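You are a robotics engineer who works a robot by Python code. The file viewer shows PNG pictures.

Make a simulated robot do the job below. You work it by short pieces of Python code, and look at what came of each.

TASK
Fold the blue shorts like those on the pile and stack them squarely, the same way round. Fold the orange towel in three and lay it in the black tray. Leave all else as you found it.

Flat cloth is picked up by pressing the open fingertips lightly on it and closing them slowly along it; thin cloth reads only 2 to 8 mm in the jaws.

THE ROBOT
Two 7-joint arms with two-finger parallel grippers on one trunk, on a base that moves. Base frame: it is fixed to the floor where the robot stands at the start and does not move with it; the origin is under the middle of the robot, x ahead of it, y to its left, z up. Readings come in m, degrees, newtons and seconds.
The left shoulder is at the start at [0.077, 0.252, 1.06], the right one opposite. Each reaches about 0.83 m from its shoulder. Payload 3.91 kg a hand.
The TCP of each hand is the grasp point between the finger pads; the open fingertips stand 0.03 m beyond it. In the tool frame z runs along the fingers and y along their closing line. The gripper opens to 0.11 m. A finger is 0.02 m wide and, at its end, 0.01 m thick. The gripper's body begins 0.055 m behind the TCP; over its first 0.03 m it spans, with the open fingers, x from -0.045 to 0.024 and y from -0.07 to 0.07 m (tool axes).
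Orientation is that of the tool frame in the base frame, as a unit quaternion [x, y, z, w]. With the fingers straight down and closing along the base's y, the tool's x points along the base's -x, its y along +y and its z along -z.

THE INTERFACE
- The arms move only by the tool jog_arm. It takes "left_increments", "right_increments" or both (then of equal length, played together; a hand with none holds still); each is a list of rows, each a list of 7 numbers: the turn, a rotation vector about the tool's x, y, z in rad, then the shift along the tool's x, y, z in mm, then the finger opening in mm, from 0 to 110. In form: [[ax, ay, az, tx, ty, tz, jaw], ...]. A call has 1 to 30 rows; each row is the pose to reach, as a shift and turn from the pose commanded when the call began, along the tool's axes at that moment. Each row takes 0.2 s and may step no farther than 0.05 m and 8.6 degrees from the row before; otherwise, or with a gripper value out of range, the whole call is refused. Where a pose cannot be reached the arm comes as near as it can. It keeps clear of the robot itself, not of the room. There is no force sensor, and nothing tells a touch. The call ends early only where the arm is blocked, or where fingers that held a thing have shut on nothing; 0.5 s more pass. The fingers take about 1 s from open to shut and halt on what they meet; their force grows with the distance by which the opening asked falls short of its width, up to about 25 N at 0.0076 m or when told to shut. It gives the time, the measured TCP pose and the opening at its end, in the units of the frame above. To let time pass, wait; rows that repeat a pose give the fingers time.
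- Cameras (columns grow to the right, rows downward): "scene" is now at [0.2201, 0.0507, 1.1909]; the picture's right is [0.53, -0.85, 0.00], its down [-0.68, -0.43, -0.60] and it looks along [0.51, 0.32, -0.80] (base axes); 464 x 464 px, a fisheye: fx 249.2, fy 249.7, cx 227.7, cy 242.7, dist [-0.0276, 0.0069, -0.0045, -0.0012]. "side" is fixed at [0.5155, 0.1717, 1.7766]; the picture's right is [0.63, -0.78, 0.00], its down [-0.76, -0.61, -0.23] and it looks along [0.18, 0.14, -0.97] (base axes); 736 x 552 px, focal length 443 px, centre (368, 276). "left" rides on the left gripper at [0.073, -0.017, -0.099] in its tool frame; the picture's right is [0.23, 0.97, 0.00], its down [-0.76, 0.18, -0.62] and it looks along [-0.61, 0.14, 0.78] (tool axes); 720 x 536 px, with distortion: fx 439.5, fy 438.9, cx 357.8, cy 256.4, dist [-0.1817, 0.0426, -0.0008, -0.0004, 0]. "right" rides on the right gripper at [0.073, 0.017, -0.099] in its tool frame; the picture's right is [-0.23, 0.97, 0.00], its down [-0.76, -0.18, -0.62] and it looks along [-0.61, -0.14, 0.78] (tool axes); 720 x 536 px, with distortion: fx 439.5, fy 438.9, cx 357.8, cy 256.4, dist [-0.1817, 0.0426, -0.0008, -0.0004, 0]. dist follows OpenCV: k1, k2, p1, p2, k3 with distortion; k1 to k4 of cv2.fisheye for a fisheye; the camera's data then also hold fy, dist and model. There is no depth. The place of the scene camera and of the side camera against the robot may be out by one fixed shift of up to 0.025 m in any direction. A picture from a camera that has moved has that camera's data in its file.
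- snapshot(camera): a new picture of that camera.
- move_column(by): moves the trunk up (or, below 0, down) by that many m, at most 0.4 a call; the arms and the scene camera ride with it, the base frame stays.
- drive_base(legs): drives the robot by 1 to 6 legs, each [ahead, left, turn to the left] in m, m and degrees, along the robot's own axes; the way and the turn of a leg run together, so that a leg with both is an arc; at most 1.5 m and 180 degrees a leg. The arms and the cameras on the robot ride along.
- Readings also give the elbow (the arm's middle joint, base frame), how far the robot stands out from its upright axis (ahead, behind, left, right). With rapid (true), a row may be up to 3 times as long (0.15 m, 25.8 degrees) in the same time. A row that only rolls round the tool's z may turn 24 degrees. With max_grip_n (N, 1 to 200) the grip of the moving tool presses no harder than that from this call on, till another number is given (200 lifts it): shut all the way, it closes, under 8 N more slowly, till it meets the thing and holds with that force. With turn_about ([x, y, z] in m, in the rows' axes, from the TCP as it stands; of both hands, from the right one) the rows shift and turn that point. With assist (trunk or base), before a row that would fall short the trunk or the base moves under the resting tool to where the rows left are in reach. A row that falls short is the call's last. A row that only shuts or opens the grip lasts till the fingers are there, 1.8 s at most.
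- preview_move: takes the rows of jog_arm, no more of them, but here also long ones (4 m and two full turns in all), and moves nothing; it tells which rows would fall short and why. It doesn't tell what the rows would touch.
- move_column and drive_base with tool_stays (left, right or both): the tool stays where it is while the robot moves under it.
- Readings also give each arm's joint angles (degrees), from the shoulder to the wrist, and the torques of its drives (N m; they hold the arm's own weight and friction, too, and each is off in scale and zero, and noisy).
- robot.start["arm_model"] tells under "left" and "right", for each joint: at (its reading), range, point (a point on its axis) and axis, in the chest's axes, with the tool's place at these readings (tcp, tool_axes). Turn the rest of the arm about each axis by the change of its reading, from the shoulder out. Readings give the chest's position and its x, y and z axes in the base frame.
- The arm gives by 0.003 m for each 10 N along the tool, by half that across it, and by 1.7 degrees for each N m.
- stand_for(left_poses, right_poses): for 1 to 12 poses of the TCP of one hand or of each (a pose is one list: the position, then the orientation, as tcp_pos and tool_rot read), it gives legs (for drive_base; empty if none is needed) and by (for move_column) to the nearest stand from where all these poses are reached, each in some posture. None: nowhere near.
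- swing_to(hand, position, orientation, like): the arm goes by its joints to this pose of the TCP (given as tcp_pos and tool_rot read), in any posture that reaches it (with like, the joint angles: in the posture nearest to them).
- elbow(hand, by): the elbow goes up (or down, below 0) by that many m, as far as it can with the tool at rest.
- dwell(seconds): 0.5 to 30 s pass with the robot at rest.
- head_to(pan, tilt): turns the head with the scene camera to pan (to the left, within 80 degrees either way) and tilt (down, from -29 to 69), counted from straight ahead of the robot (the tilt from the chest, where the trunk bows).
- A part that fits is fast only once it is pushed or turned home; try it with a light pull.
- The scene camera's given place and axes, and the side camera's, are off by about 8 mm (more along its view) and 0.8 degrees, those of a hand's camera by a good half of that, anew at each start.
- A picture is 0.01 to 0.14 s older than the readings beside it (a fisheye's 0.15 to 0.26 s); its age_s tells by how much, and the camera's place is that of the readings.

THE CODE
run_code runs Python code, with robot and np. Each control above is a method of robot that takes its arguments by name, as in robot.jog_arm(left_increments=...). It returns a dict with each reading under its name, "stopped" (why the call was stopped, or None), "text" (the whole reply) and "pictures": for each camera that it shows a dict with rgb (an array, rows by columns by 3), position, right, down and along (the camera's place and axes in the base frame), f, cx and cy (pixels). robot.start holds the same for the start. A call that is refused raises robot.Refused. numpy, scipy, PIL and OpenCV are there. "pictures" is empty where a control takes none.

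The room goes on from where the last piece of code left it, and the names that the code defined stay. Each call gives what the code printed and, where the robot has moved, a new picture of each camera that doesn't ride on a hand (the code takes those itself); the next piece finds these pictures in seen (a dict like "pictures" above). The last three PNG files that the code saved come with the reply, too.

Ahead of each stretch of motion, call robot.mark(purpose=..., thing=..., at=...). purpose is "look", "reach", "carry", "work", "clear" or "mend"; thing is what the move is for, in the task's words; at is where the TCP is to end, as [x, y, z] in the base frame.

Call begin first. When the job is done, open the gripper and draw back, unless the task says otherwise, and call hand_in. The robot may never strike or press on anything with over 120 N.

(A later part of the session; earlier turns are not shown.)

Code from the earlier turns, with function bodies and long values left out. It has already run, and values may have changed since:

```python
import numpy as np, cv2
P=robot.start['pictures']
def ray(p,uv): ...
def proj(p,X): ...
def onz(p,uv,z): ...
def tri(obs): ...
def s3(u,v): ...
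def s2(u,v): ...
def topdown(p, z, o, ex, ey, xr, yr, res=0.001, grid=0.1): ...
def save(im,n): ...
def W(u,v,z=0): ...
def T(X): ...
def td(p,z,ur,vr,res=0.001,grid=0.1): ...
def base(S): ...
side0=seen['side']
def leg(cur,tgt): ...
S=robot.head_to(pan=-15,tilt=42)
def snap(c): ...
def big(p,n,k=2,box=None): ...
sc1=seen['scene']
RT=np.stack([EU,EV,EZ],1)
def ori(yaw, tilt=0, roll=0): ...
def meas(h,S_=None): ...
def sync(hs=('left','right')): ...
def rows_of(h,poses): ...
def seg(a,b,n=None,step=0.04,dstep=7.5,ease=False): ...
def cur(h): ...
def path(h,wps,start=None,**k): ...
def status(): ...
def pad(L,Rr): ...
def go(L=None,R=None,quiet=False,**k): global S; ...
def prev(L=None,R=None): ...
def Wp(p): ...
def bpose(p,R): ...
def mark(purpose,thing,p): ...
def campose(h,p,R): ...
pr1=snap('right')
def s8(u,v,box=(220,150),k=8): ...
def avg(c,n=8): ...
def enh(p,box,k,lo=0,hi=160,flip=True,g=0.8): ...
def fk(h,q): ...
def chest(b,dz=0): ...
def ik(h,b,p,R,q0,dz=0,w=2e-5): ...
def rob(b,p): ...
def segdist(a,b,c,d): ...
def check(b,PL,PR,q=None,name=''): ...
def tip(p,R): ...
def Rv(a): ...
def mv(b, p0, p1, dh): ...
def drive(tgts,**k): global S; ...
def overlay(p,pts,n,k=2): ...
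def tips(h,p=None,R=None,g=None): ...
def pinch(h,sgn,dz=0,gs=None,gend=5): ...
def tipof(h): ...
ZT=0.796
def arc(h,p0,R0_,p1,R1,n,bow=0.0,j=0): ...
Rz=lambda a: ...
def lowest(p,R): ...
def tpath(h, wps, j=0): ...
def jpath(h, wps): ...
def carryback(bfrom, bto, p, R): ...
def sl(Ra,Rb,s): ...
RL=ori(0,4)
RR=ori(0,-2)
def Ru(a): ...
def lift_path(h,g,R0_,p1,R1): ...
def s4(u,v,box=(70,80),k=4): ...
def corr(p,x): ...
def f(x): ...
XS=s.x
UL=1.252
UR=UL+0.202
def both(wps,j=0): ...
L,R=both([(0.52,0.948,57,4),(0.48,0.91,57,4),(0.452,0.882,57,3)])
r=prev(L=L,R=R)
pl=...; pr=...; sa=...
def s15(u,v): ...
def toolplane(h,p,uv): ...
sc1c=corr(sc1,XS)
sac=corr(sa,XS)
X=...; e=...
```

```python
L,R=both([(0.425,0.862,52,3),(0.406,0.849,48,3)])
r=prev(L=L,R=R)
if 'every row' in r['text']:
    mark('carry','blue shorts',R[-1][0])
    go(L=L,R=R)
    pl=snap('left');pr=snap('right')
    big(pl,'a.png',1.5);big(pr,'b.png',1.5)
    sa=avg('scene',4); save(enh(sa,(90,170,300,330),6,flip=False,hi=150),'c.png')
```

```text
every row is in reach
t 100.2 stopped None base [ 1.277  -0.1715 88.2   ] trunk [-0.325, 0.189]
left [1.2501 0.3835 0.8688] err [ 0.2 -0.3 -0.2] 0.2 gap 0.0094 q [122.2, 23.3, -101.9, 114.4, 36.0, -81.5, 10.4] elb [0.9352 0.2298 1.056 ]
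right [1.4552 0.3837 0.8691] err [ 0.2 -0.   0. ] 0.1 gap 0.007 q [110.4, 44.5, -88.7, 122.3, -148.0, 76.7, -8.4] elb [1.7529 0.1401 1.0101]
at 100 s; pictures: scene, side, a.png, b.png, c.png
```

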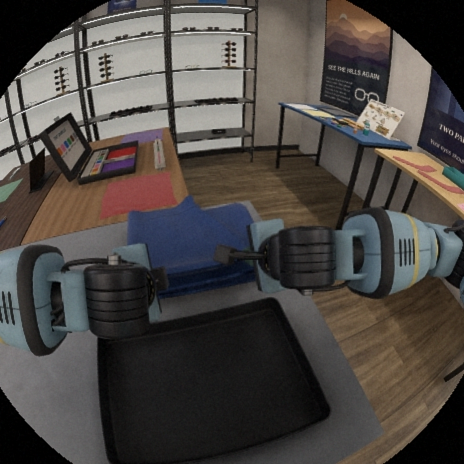

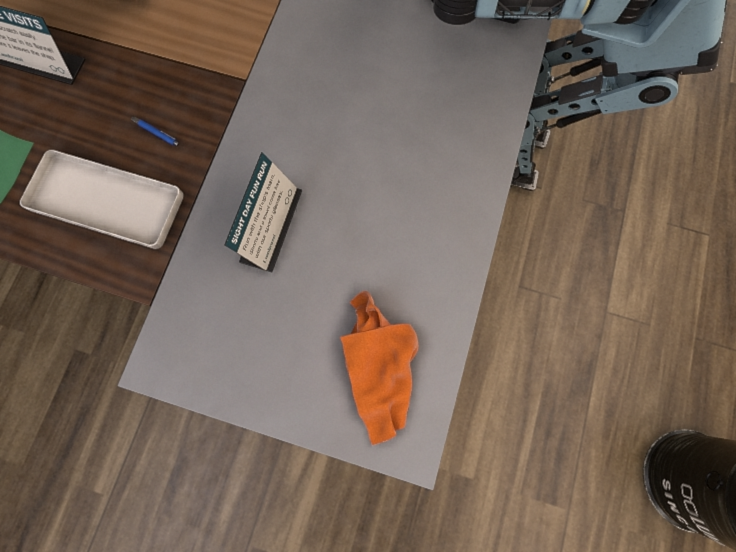

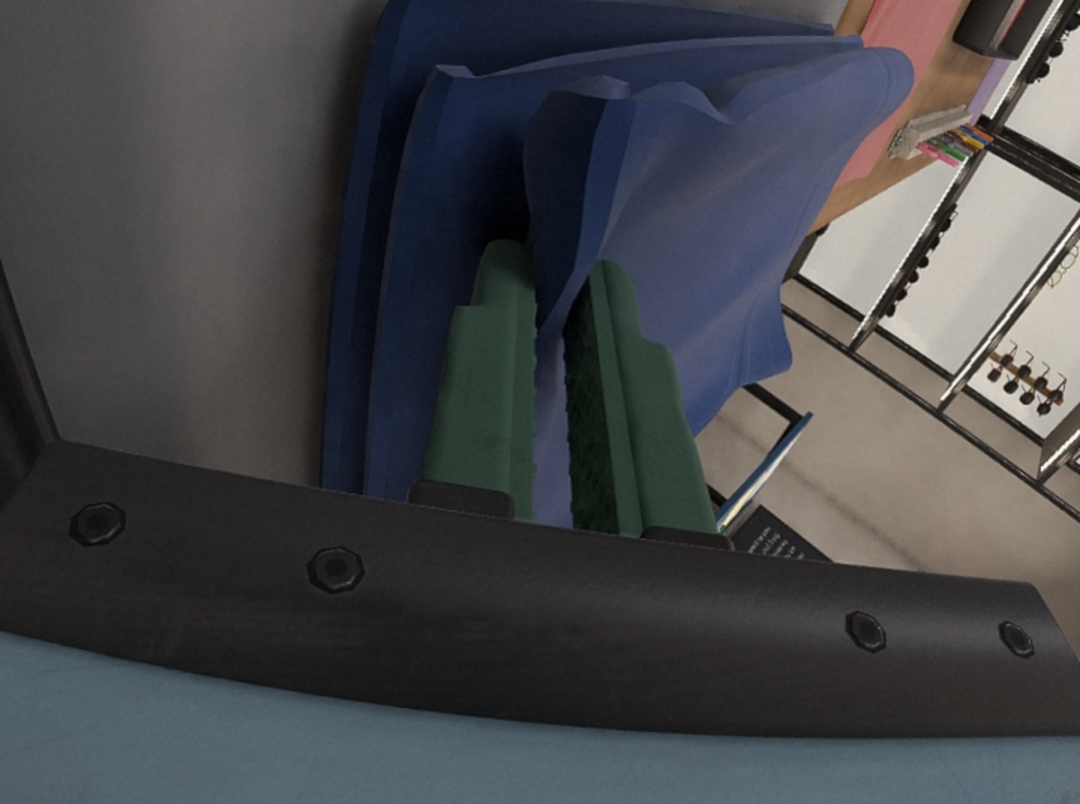

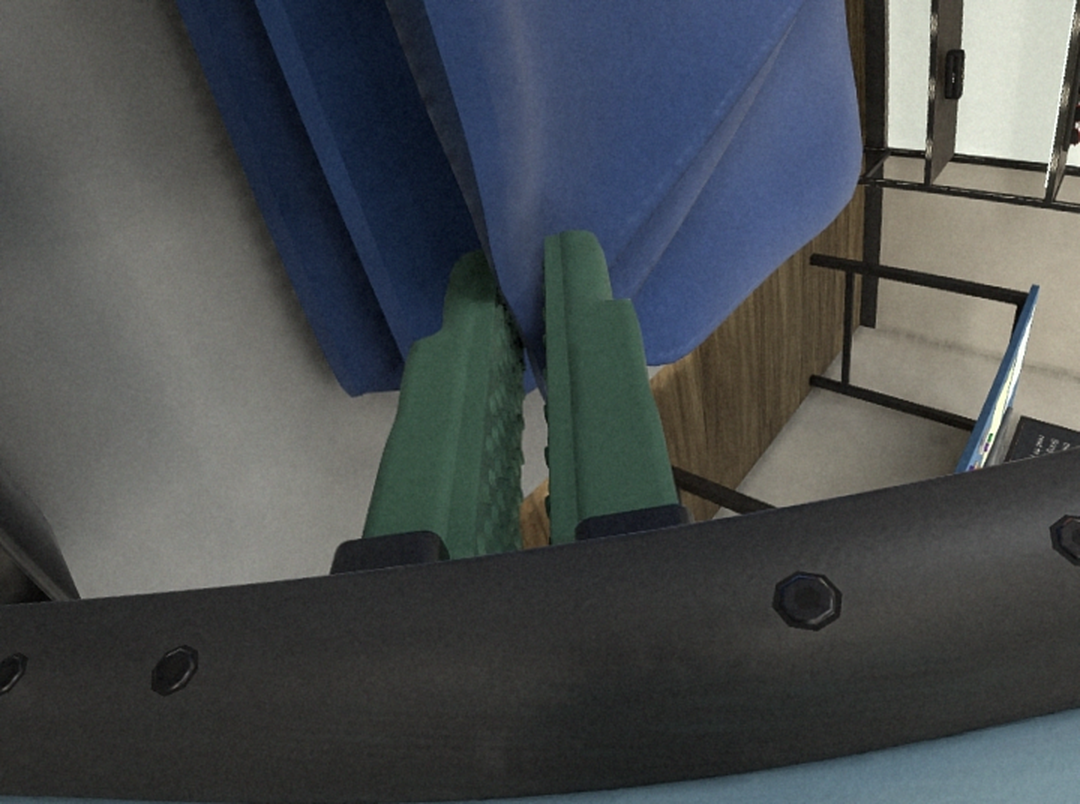

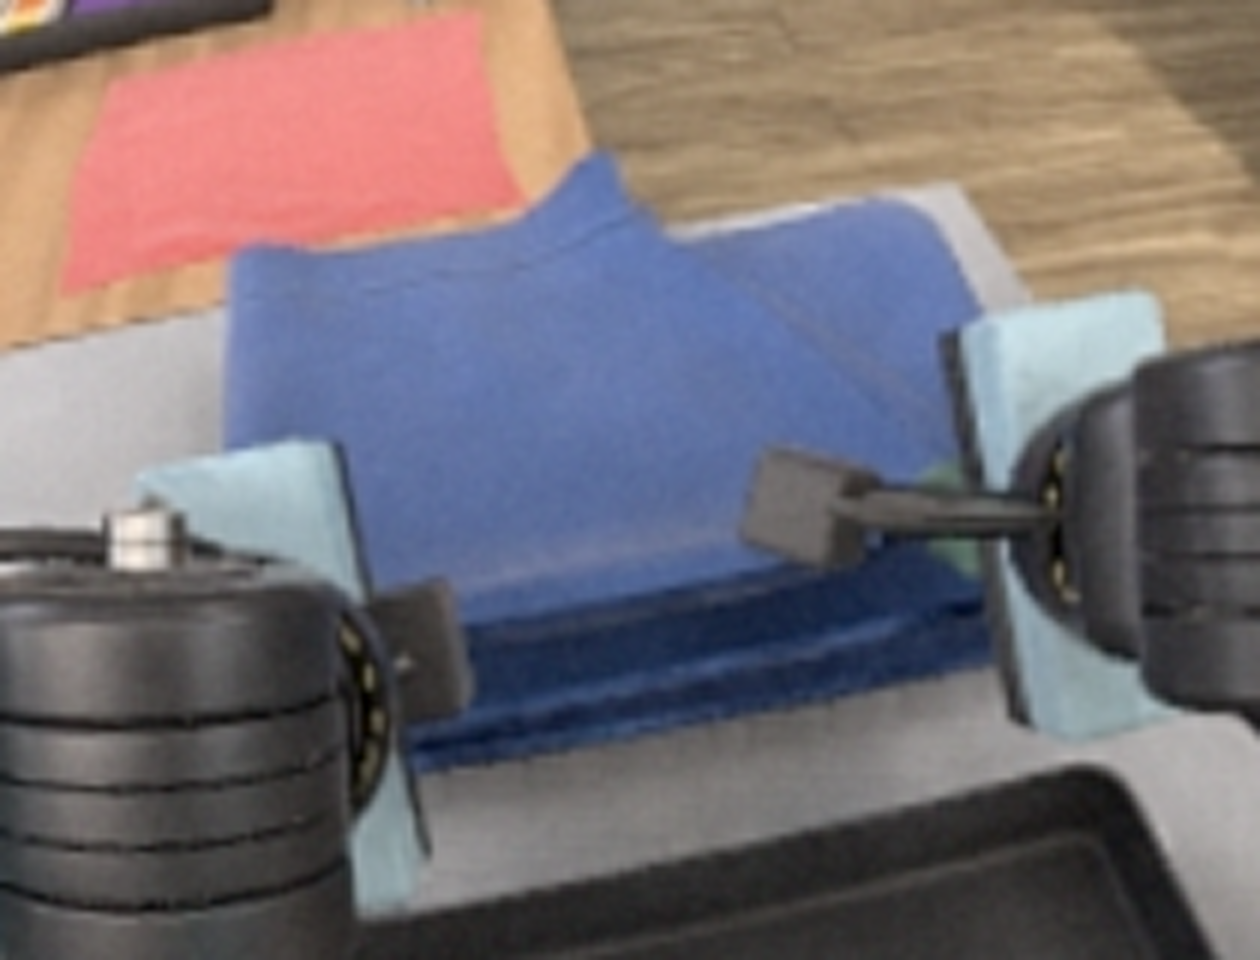

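```python
def rel(h,u,R_,du):
    return jpath(h,[(np.array([u,0.402,0.851]),Ru(48)@R_,18,1),(np.array([u,0.401,0.853]),Ru(48)@R_,28,2),(np.array([u,0.365,0.866]),Ru(46)@R_,30,3),(np.array([u+du*0.3,0.335,0.91]),Ru(35)@R_,45,2),(np.array([u+du,0.31,0.98]),Ru(12)@R_,60,4)])
L=rel('left',UL,RL,-0.13); R=rel('right',UR,RR,0.04)
r=prev(L=L,R=R)
if 'every row' in r['text']:
    mark('clear','blue shorts',R[-1][0])
    go(L=L,R=R)
    pl=snap('left');pr=snap('right')
    big(pl,'a.png',1.5)
    sa=avg('scene',6); save(enh(sa,(100,175,300,325),6,flip=False,hi=150),'c.png')
    save(td(dict(corr(sa,XS),rgb=np.clip(sa['f32']*1.7,0,255).astype(np.uint8)),0.84,(1.1,1.6),(0.3,0.75),0.0005,0.05),'b.png')
```

```text
every row is in reach
t 103.1 stopped None base [ 1.277  -0.1715 88.2   ] trunk [-0.325, 0.189]
left [1.1191 0.3032 1.0101] err [-0.8 -0.6  0.8] 0.3 gap 0.0595 q [136.2, 45.4, -82.0, 117.1, 96.6, -93.9, -16.2] elb [0.821  0.1626 1.1271]
right [1.4949 0.3033 1.0097] err [-0.1 -0.5  0.4] 0.3 gap 0.0598 q [128.8, 46.8, -73.5, 114.9, -86.9, 100.7, -23.5] elb [1.7637 0.1328 1.0981]
at 103 s; pictures: scene, side, a.png, c.png, b.png
```

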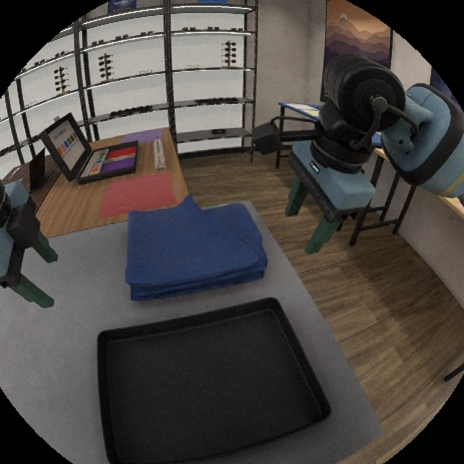

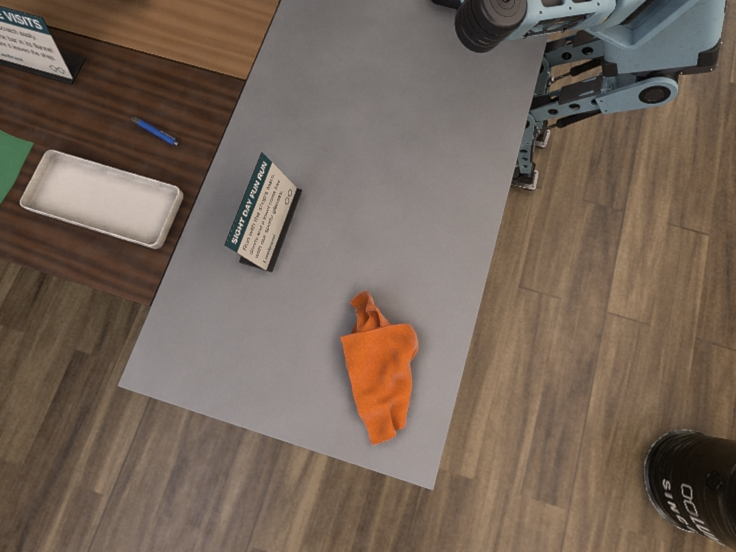

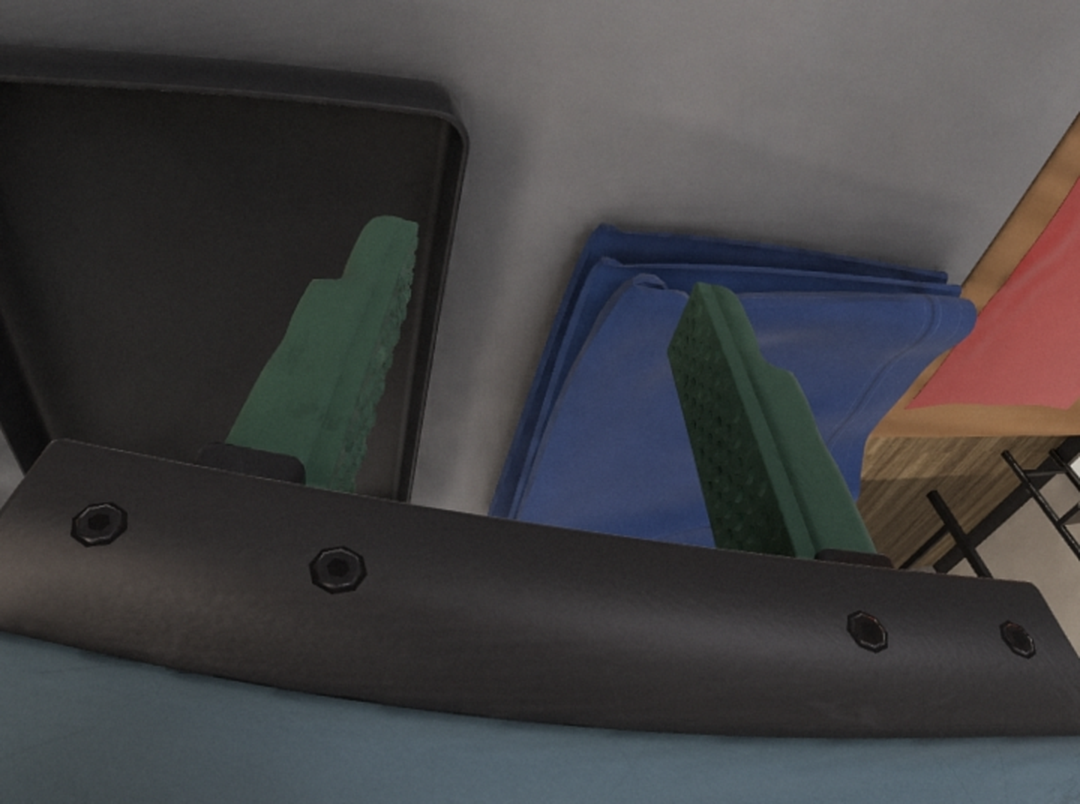

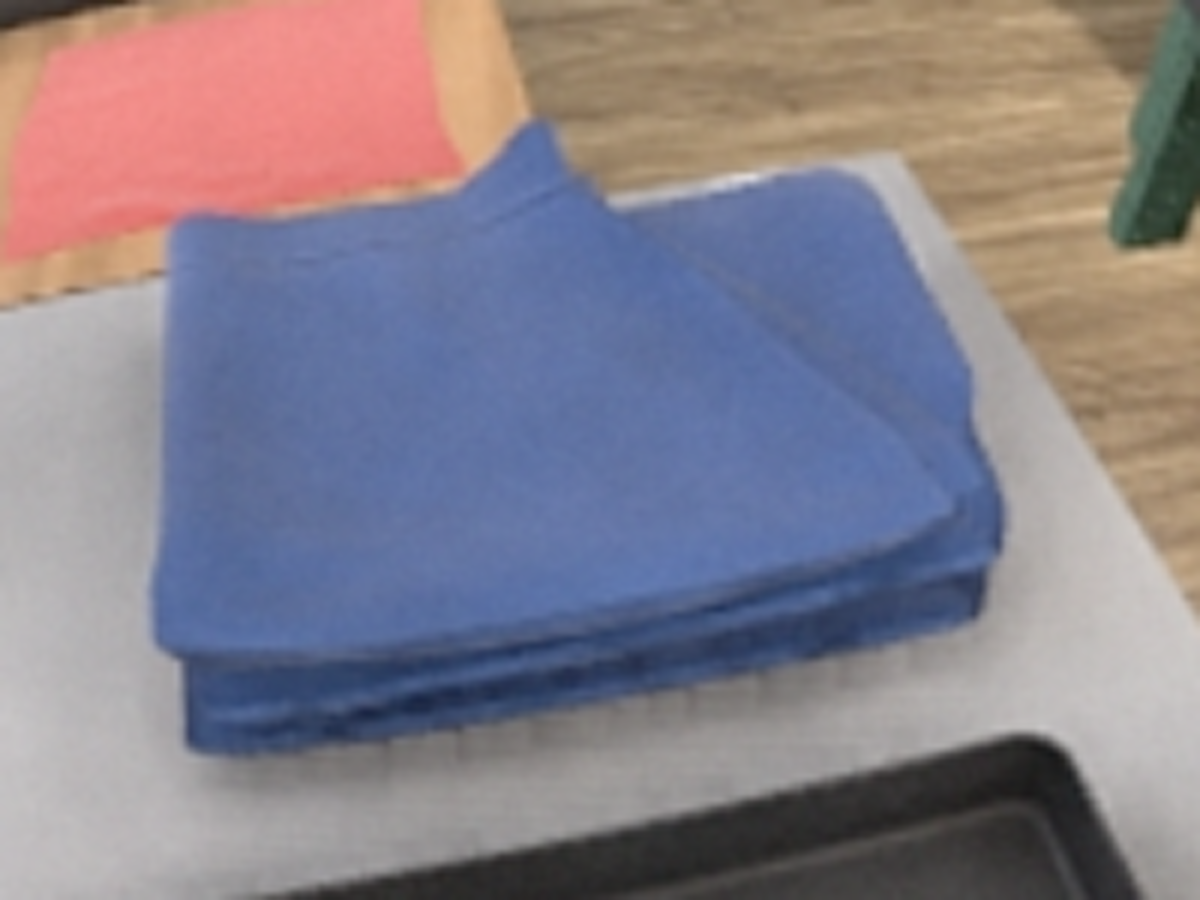

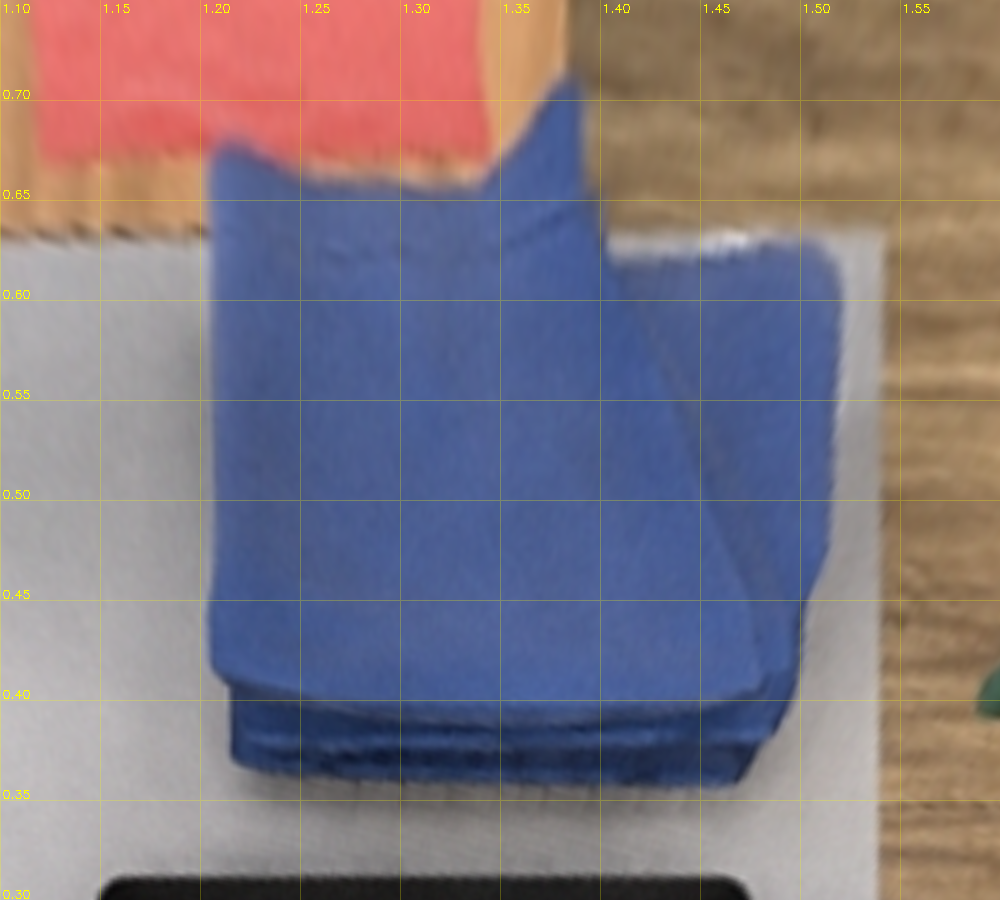

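```python
sa_st=sa
RP=ori(80,33)
Ph=np.array([1.385,0.60,0.925])
q=check(base(S),None,(tip(Ph,RP),RP),None,'hover'); q=check(base(S),None,(tip([1.39,0.635,0.84],RP),RP),q,'press')
R=jpath('right',[(Ph,RP,60,12)])
r=prev(R=R)
if 'every row' in r['text']:
    mark('work','blue shorts',R[-1][0])
    go(R=R)
    pr=avg('right',3); save(enh(pr,(0,0,720,400),2,hi=190),'a.png')
```

```text
hover right err 0.000 [ 129.    5.  -95.   48. -109.   71. -125.] sw 0.610 wrist [ 0.66 -0.07  1.11] elb [ 0.41 -0.25  1.1 ]
press right err 0.000 [ 120.   -7.  -94.   19. -108.   60. -139.] sw 0.641 wrist [ 0.69 -0.07  1.02] elb [ 0.4  -0.18  1.04]
every row is in reach
t 106.1 stopped None base [ 1.2771 -0.1715 88.2   ] trunk [-0.325, 0.189]
left [1.1196 0.3032 1.0097] err [-0.3 -0.6  0.4] 0.2 gap 0.0595 q [136.2, 45.3, -82.1, 117.1, 96.4, -94.0, -16.0] elb [0.8222 0.1632 1.127 ]
right [1.3824 0.584  0.9502] err [0.2 0.1 0. ] 0.3 gap 0.0598 q [126.7, 3.9, -89.3, 45.4, -113.6, 72.9, -127.1] elb [1.5367 0.2272 1.088 ]
at 106 s; pictures: scene, side, a.png
```

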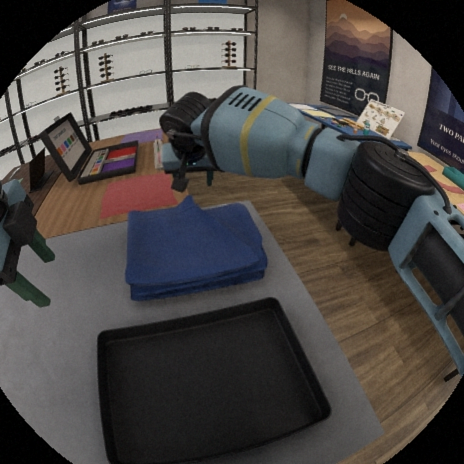

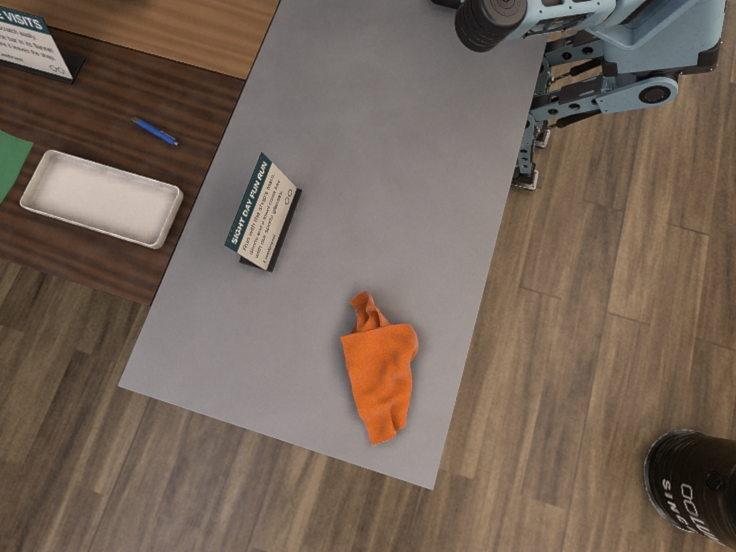

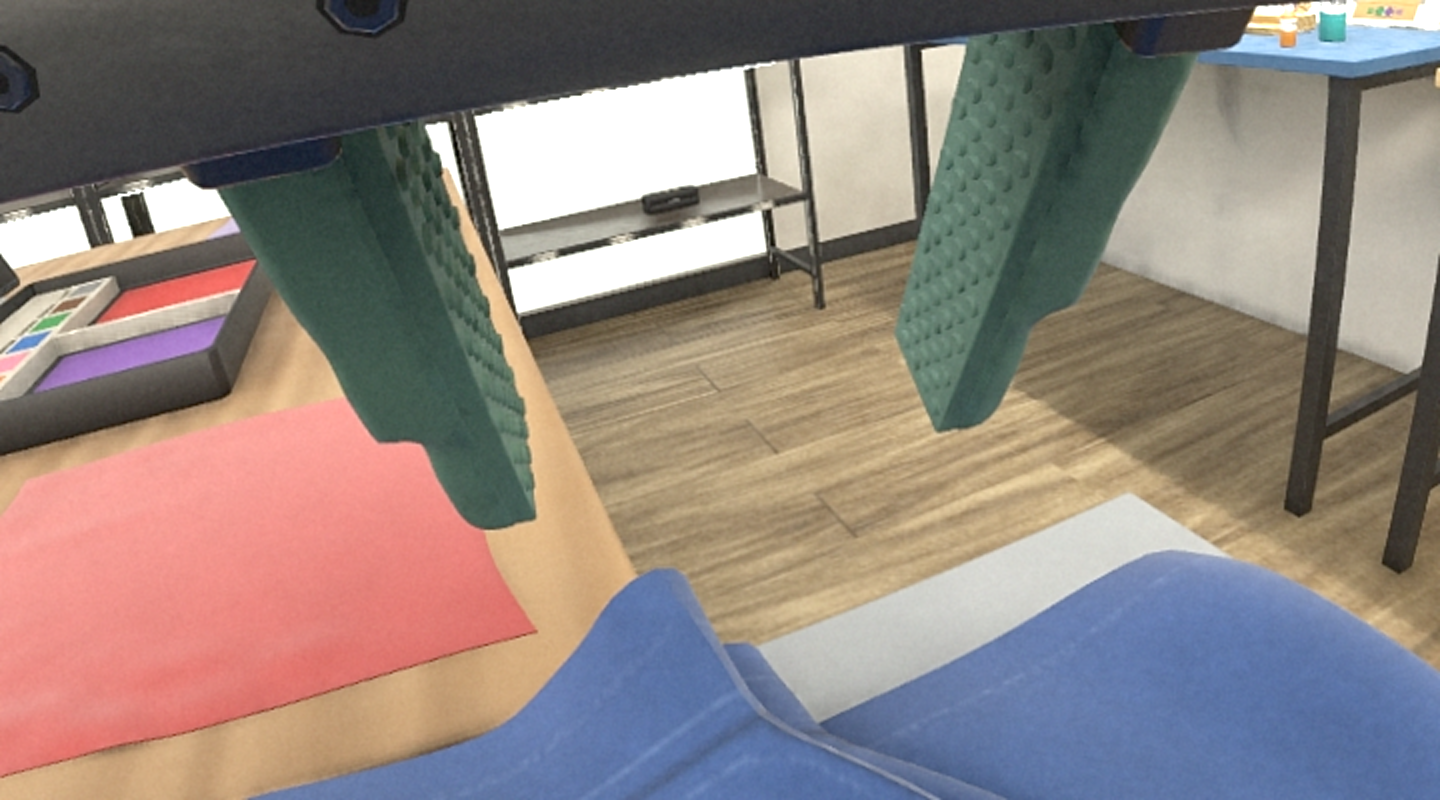

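```python
def fl(x,y,k=2,box=(0,0,720,400)): return [box[2]-(x+.5)/k-.5,box[3]-(y+.5)/k-.5]
sac=corr(sa_st,XS)
for k,(a,b_) in {'waist corner':((665,570),(540,120)),'seam end':((765,712),(573,178)),'hem corner':((1170,552),(830,170)),'table corner':((1130,493),(897,153)),'red corner':((537,632),(466,168))}.items():
    X,e=tri([(pr,fl(*a)),(sac,s4(*b_,box=(100,175),k=6))]); print(k,T(X),e)
X,e=tri([(pr,fl(1130,493)),(pr1,s2(563,695))]); print(T(X),e)
print(T(onz(pr,fl(1130,493),ZT)),T(onz(pr1,s2(563,695),ZT)),T(onz(sac,s4(897,153,box=(100,175),k=6),ZT)))
```

```text
waist corner [1.3712 0.5976 0.9024] [0.0024, 0.0024]
seam end [1.3787 0.5735 0.8878] [0.0032, 0.0032]
hem corner [1.4975 0.6026 0.8528] [0.0027, 0.0027]
table corner [1.559  0.676  0.8088] [0.003, 0.003]
red corner [1.3455 0.6554 0.8519] [0.0007, 0.0007]
[1.5235 0.6401 0.8393] [0.0023, 0.0023]
[[1.5696 0.6858 0.796 ]] [[1.5839 0.7094 0.796 ]] [[1.57   0.7009 0.796 ]]
at 106 s; pictures: none, as the robot has not moved
```

```python
RP=ori(84,42)
R=jpath('right',[([1.342,0.622,0.872],RP,14,4),([1.345,0.627,0.852],RP,14,2),([1.372,0.632,0.845],RP,14,3),([1.39,0.635,0.841],RP,14,2),([1.39,0.635,0.841],RP,14,2),([1.402,0.625,0.875],RP,14,2),([1.39,0.56,0.94],ori(82,30),50,3)])
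r=prev(R=R)
if 'every row' in r['text']:
    mark('work','blue shorts',R[-1][0])
    go(R=R)
    pr=avg('right',3); save(enh(pr,(0,0,720,400),2,hi=190),'a.png')
    sa=avg('scene',6); save(enh(sa,(100,175,300,325),6,flip=False,hi=150),'c.png')
```

```text
every row is in reach
t 110.1 stopped None base [ 1.277  -0.1716 88.2   ] trunk [-0.325, 0.189]
left [1.1193 0.3032 1.0092] err [-0.6 -0.6 -0.1] 0.1 gap 0.0595 q [136.2, 45.3, -82.1, 117.1, 96.4, -94.0, -16.0] elb [0.8222 0.1632 1.127 ]
right [1.3882 0.5449 0.9665] err [ 0.3 -0.2  0.5] 0.3 gap 0.0499 q [129.2, 11.4, -89.5, 60.5, -110.2, 78.2, -122.9] elb [1.5801 0.2227 1.102 ]
at 110 s; pictures: scene, side, a.png, c.png
```

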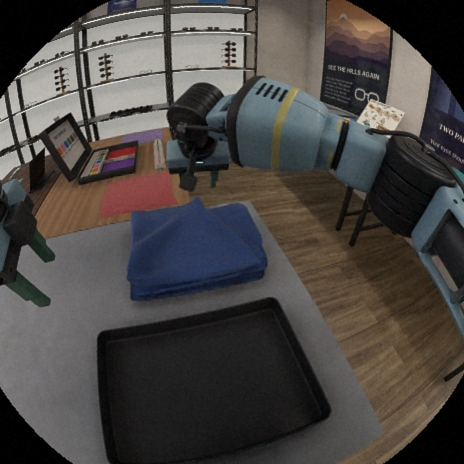

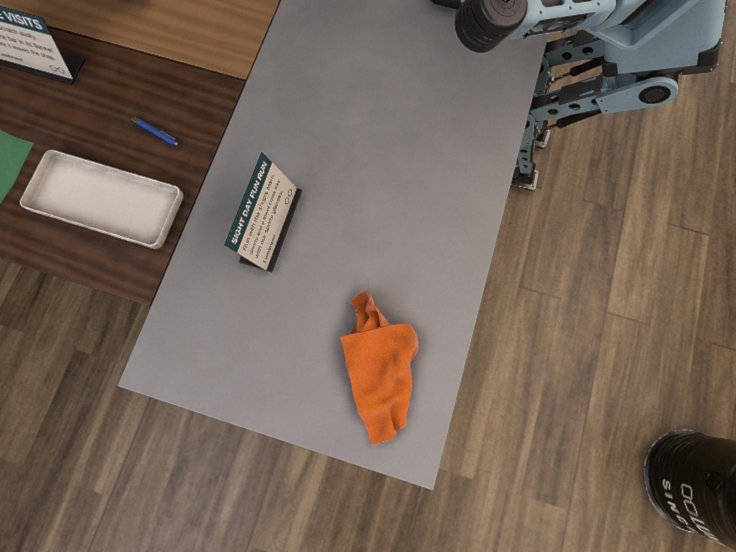

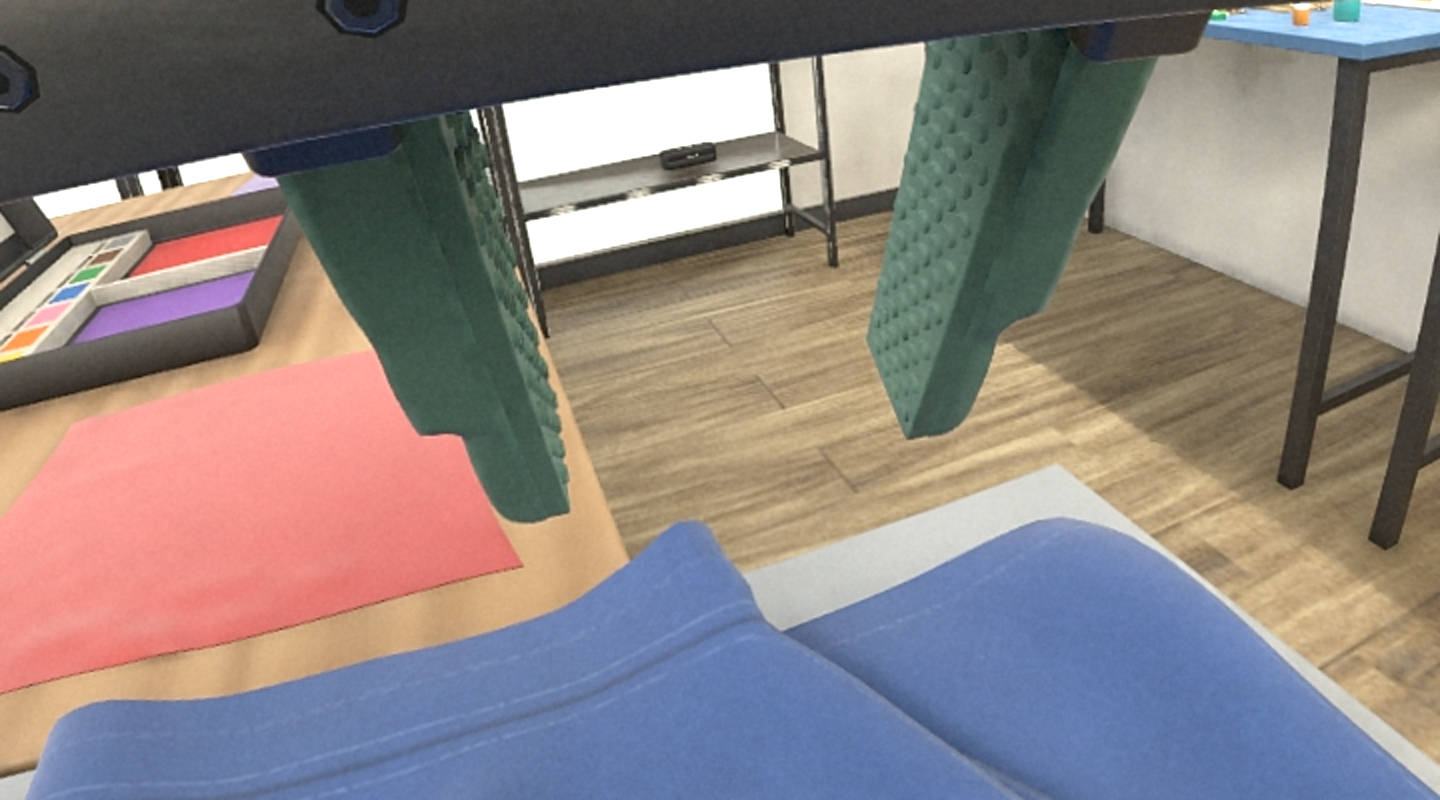

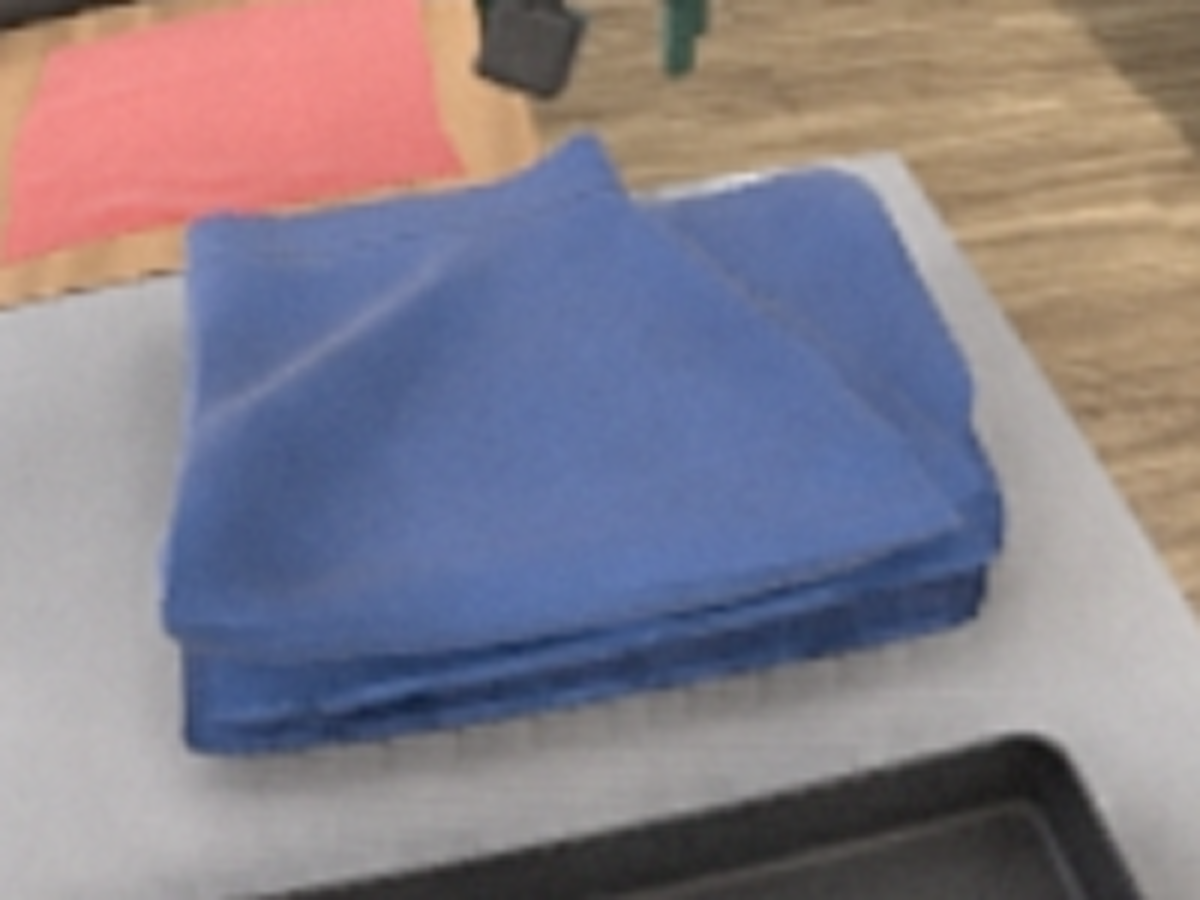

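```python
b5=np.array([0.29,-0.23,114]); b=base(S)
RLt=ori(118,8); RRt=ori(124,8)
Lh=np.array([0.055,0.135,0.96]); Rh=np.array([0.245,0.25,0.97])
q=check(b5,(tip(Lh,RLt),RLt),(tip(Rh,RRt),RRt),{'left':np.array([140,50,-100,110,100,-90,60.]),'right':np.array([130,20,-90,90,-90,90,-110.])},'hover')
pL,RLn=carryback(b,b5,Lh,RLt); pR,RRn=carryback(b,b5,Rh,RRt); print(pL,pR)
L=jpath('left',[(pL,RLn,60,13)]); R=jpath('right',[(pR,RRn,60,13)])
r=prev(L=L,R=R)
if 'every row' in r['text']:
    mark('reach','orange towel',tip(Rh,RRt))
    go(L=L,R=R,quiet=True)
    drive([[0.85,-0.26,92],b5])
    pl=avg('left',2);pr=avg('right',2)
    save(enh(pl,(0,0,720,400),2,hi=255,g=1),'a.png'); save(enh(pr,(0,0,720,400),2,hi=255,g=1),'b.png')
    sa=avg('scene',4); big(sa,'c.png',3)
```

```text
hover left err 0.000 [147.  25. -94. 116. 104. -87.  93.] sw 0.392 wrist [0.4  0.06 1.18] elb [0.36 0.37 1.19]
hover right err 0.000 [ 137.   42.  -83.  118.  -80.   96. -113.] sw 0.384 wrist [ 0.43 -0.16  1.19] elb [ 0.34 -0.45  1.13]
   arms apart 0.223
[1.2242 0.2593 0.96  ] [1.4454 0.2802 0.97  ]
every row is in reach
t 122.3 stopped None base [  0.2947  -0.2353 113.9   ] trunk [-0.324, 0.19]
left [0.0575 0.1286 0.9899] err [0. 0. 0.] 0.0 gap 0.0595 q [140.8, 26.6, -88.6, 116.0, 100.9, -91.8, 93.5] elb [-0.199  -0.0472  1.161 ]
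right [0.2486 0.2441 0.9999] err [0. 0. 0.] 0.0 gap 0.0589 q [134.4, 40.6, -80.9, 116.9, -81.4, 97.7, -112.7] elb [0.5622 0.259  1.1228]
at 122 s; pictures: scene, side, a.png, b.png, c.png
```

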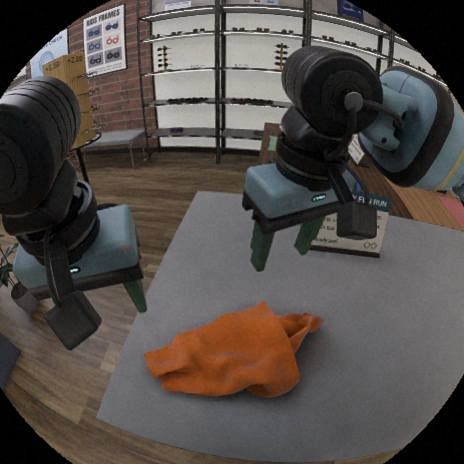

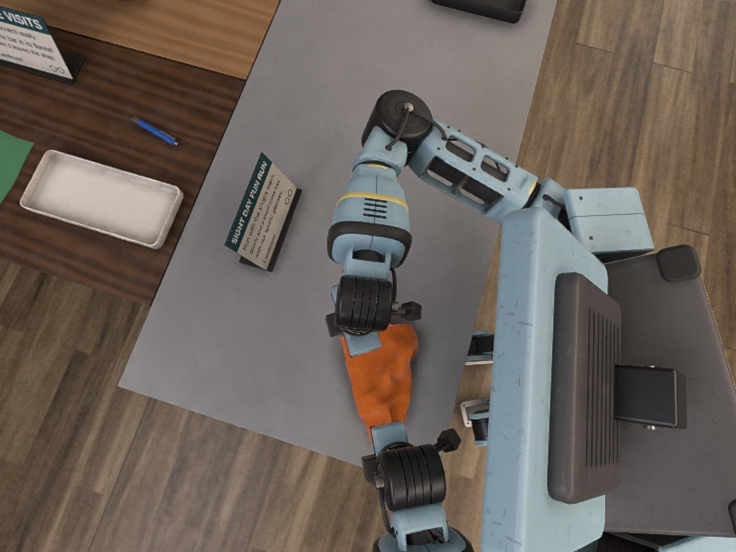

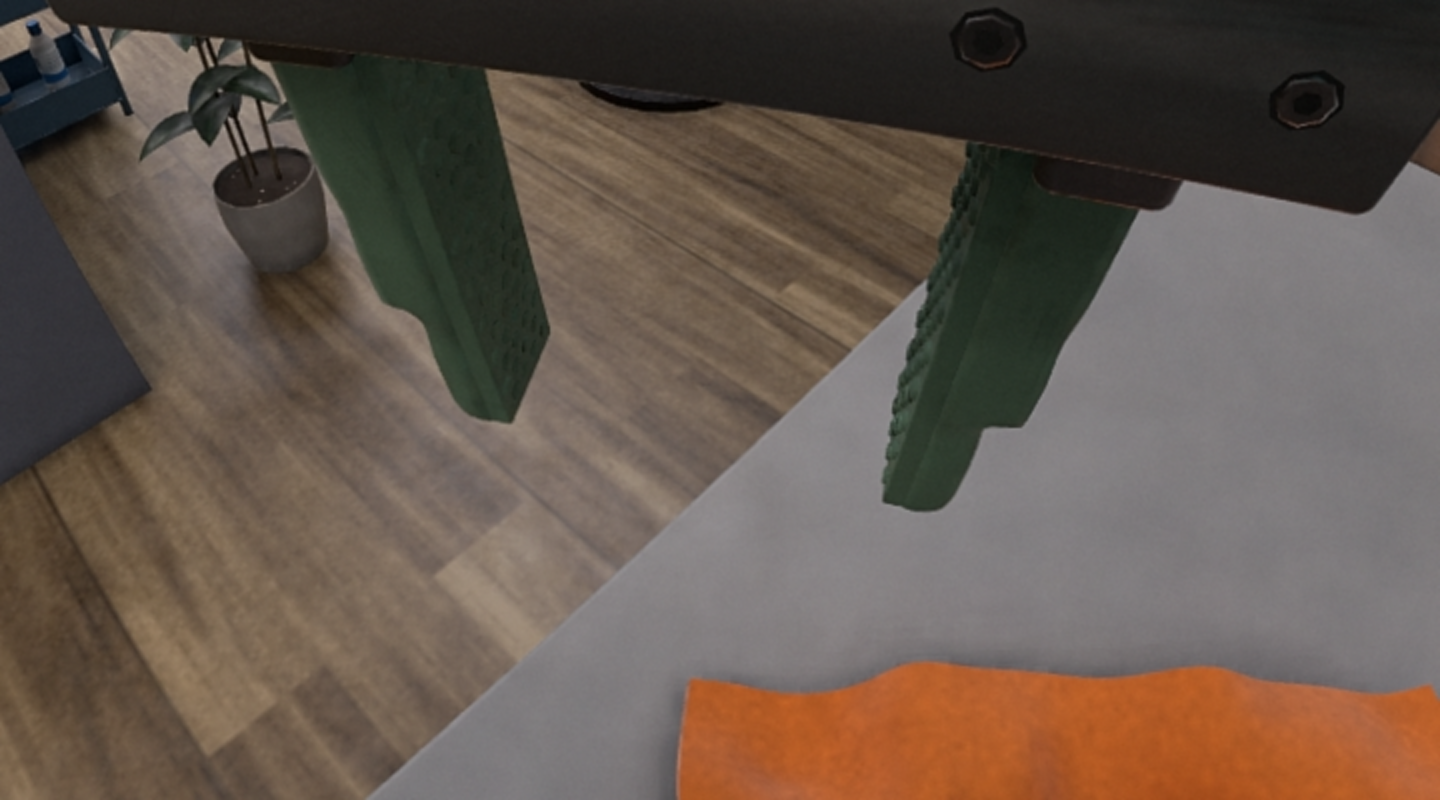

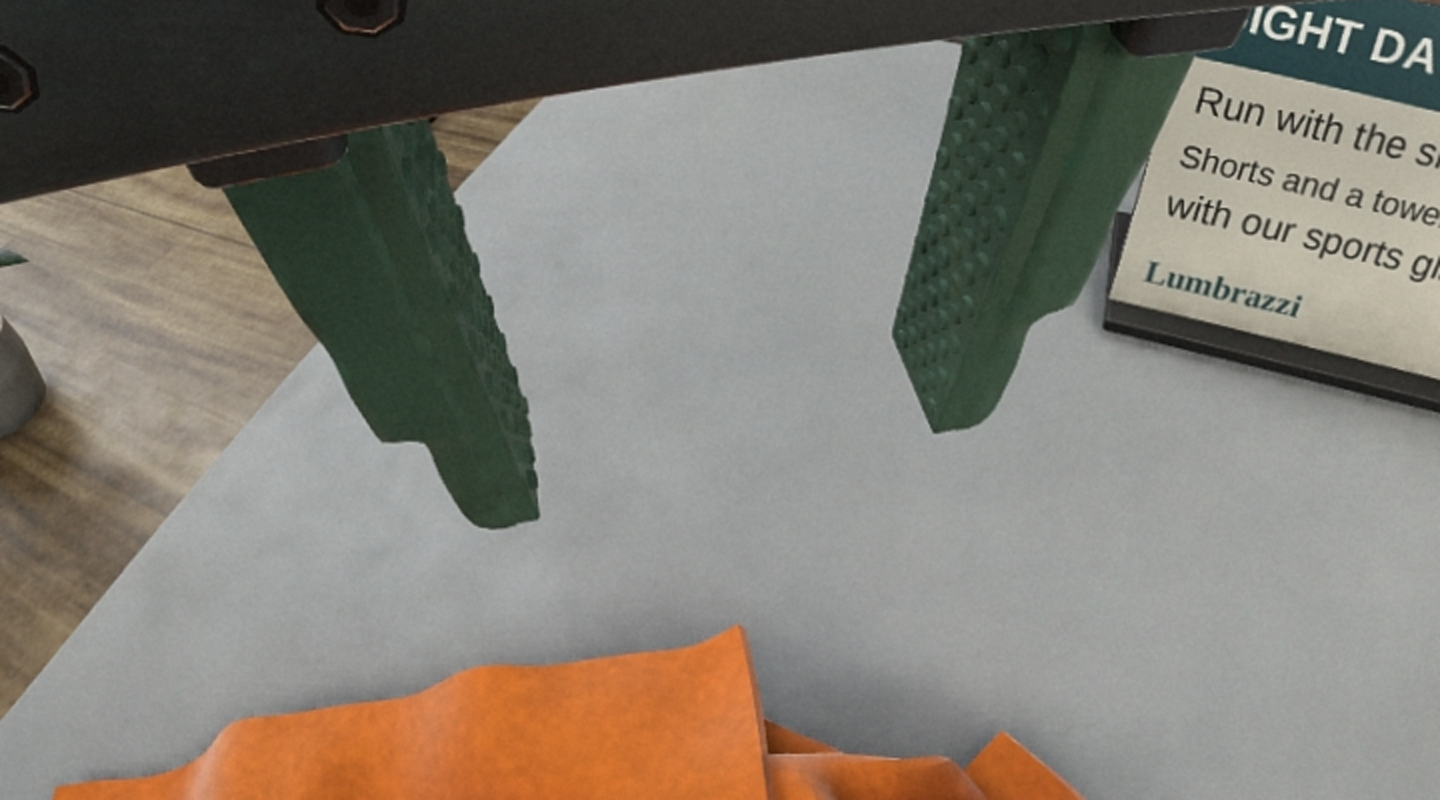

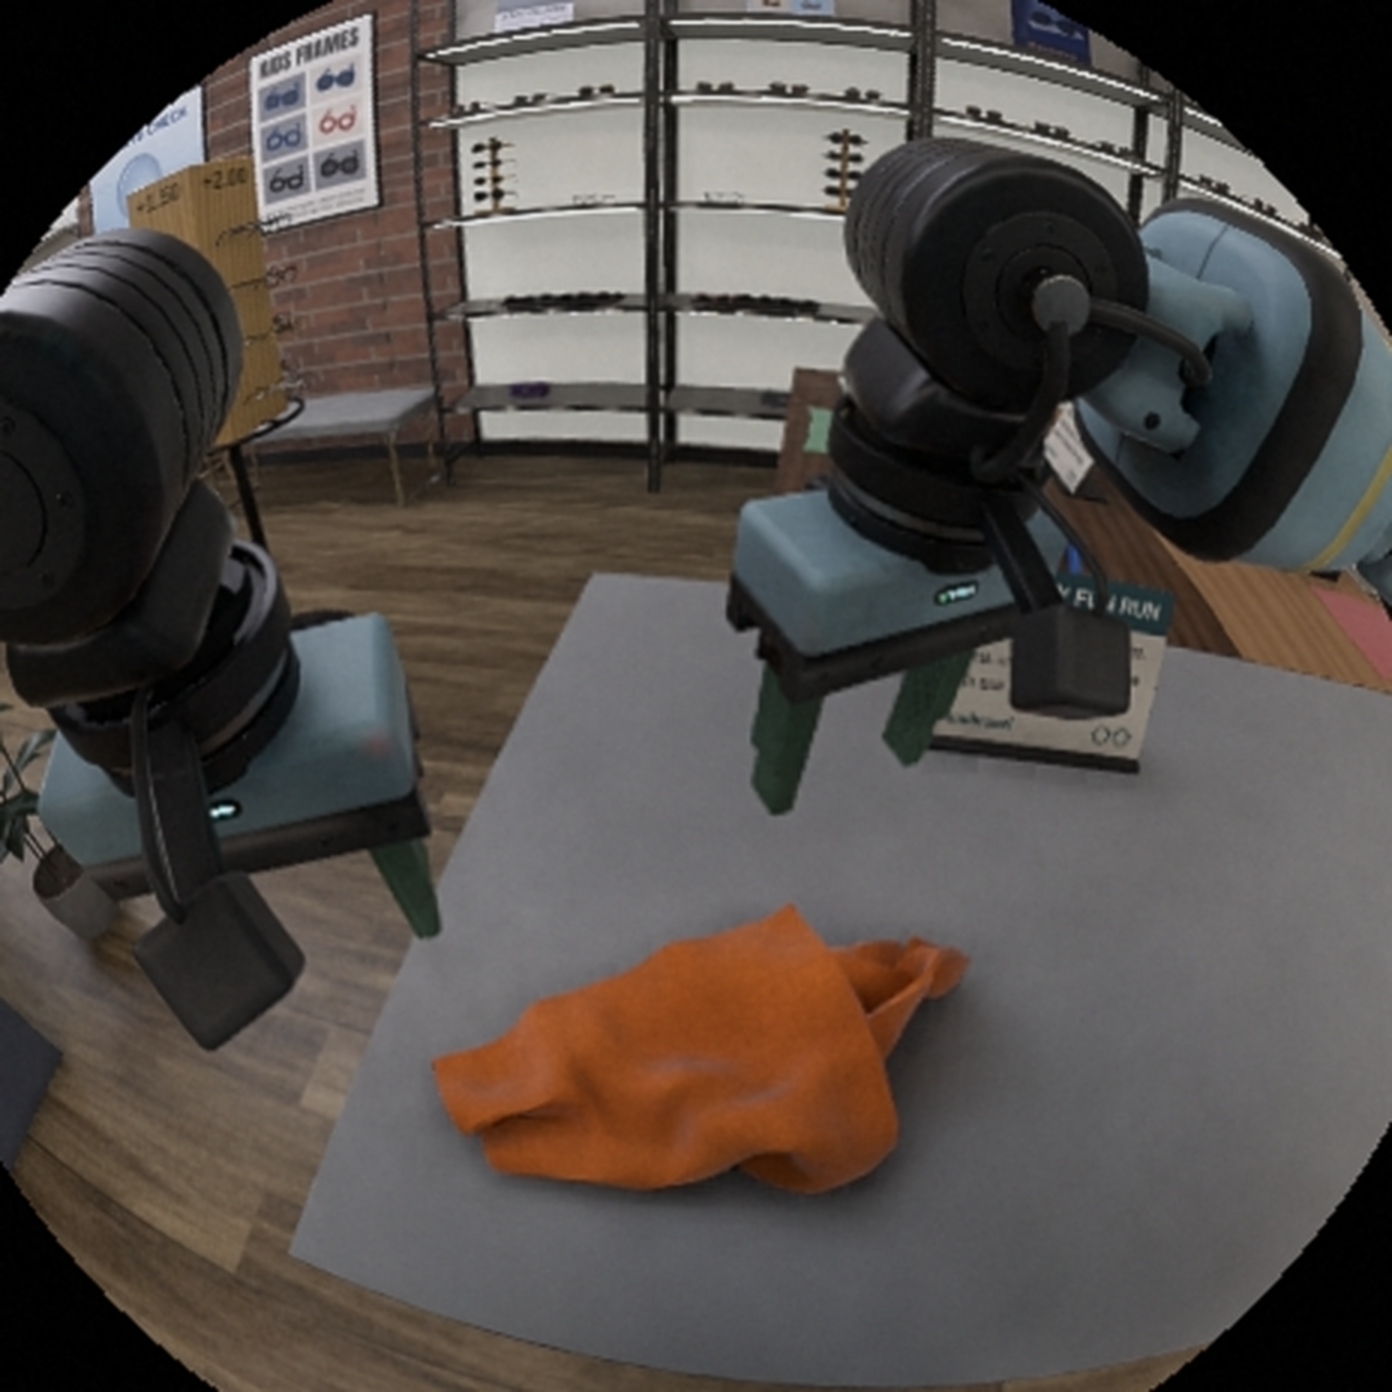

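```python
sac=corr(sa,XS)
c2,e=tri([(pl,fl(689,680)),(pr,fl(55,787))]); c2=T(c2); print('c2',c2,e)
c1,e=tri([(pl,fl(1432,686)),(pr,fl(739,625))]); c1=T(c1); print('c1',c1,e)
print(T(tri([(pl,fl(689,680)),(pr,fl(55,787)),(sac,s3(434,1062))])[0]),T(tri([(pl,fl(1432,686)),(pr,fl(739,625)),(sac,s3(791,905))])[0]))
print('c1 via start left',T(tri([(P['left'],s2(398,493)),(pr,fl(739,625))])[0]), 'c2',T(tri([(P['right'],s2(1200,50)),(sac,s3(487,1166))])[0]))
for a,b_ in(((915,662),(238,718)),((1205,667),(478,666)),((795,692),(170,768)),((1380,692),(690,646))):
    X,e=tri([(pl,fl(*a)),(pr,fl(*b_))]); print(T(X),e)
big(sa,'a.png',7,(135,290,335,410))
save(enh(P['left'],(0,30,270,340),4,hi=255,g=1),'b.png')
big(side0,'c.png',7,(325,280,435,455))
```

```text
c2 [0.0425 0.1393 0.8058] [0.0011, 0.0011]
c1 [0.2353 0.2747 0.83  ] [0.0017, 0.0017]
[0.0478 0.1403 0.8107] [0.2367 0.2755 0.8311]
c1 via start left [0.2371 0.2724 0.8325] c2 [0.0978 0.0934 0.8017]
[0.0936 0.1871 0.8142] [0.0008, 0.0008]
[0.167  0.2318 0.8328] [0.0013, 0.0013]
[0.0675 0.1631 0.7929] [0.0008, 0.0008]
[0.2224 0.2651 0.8251] [0.002, 0.002]
at 122 s; pictures: a.png, b.png, c.png
```

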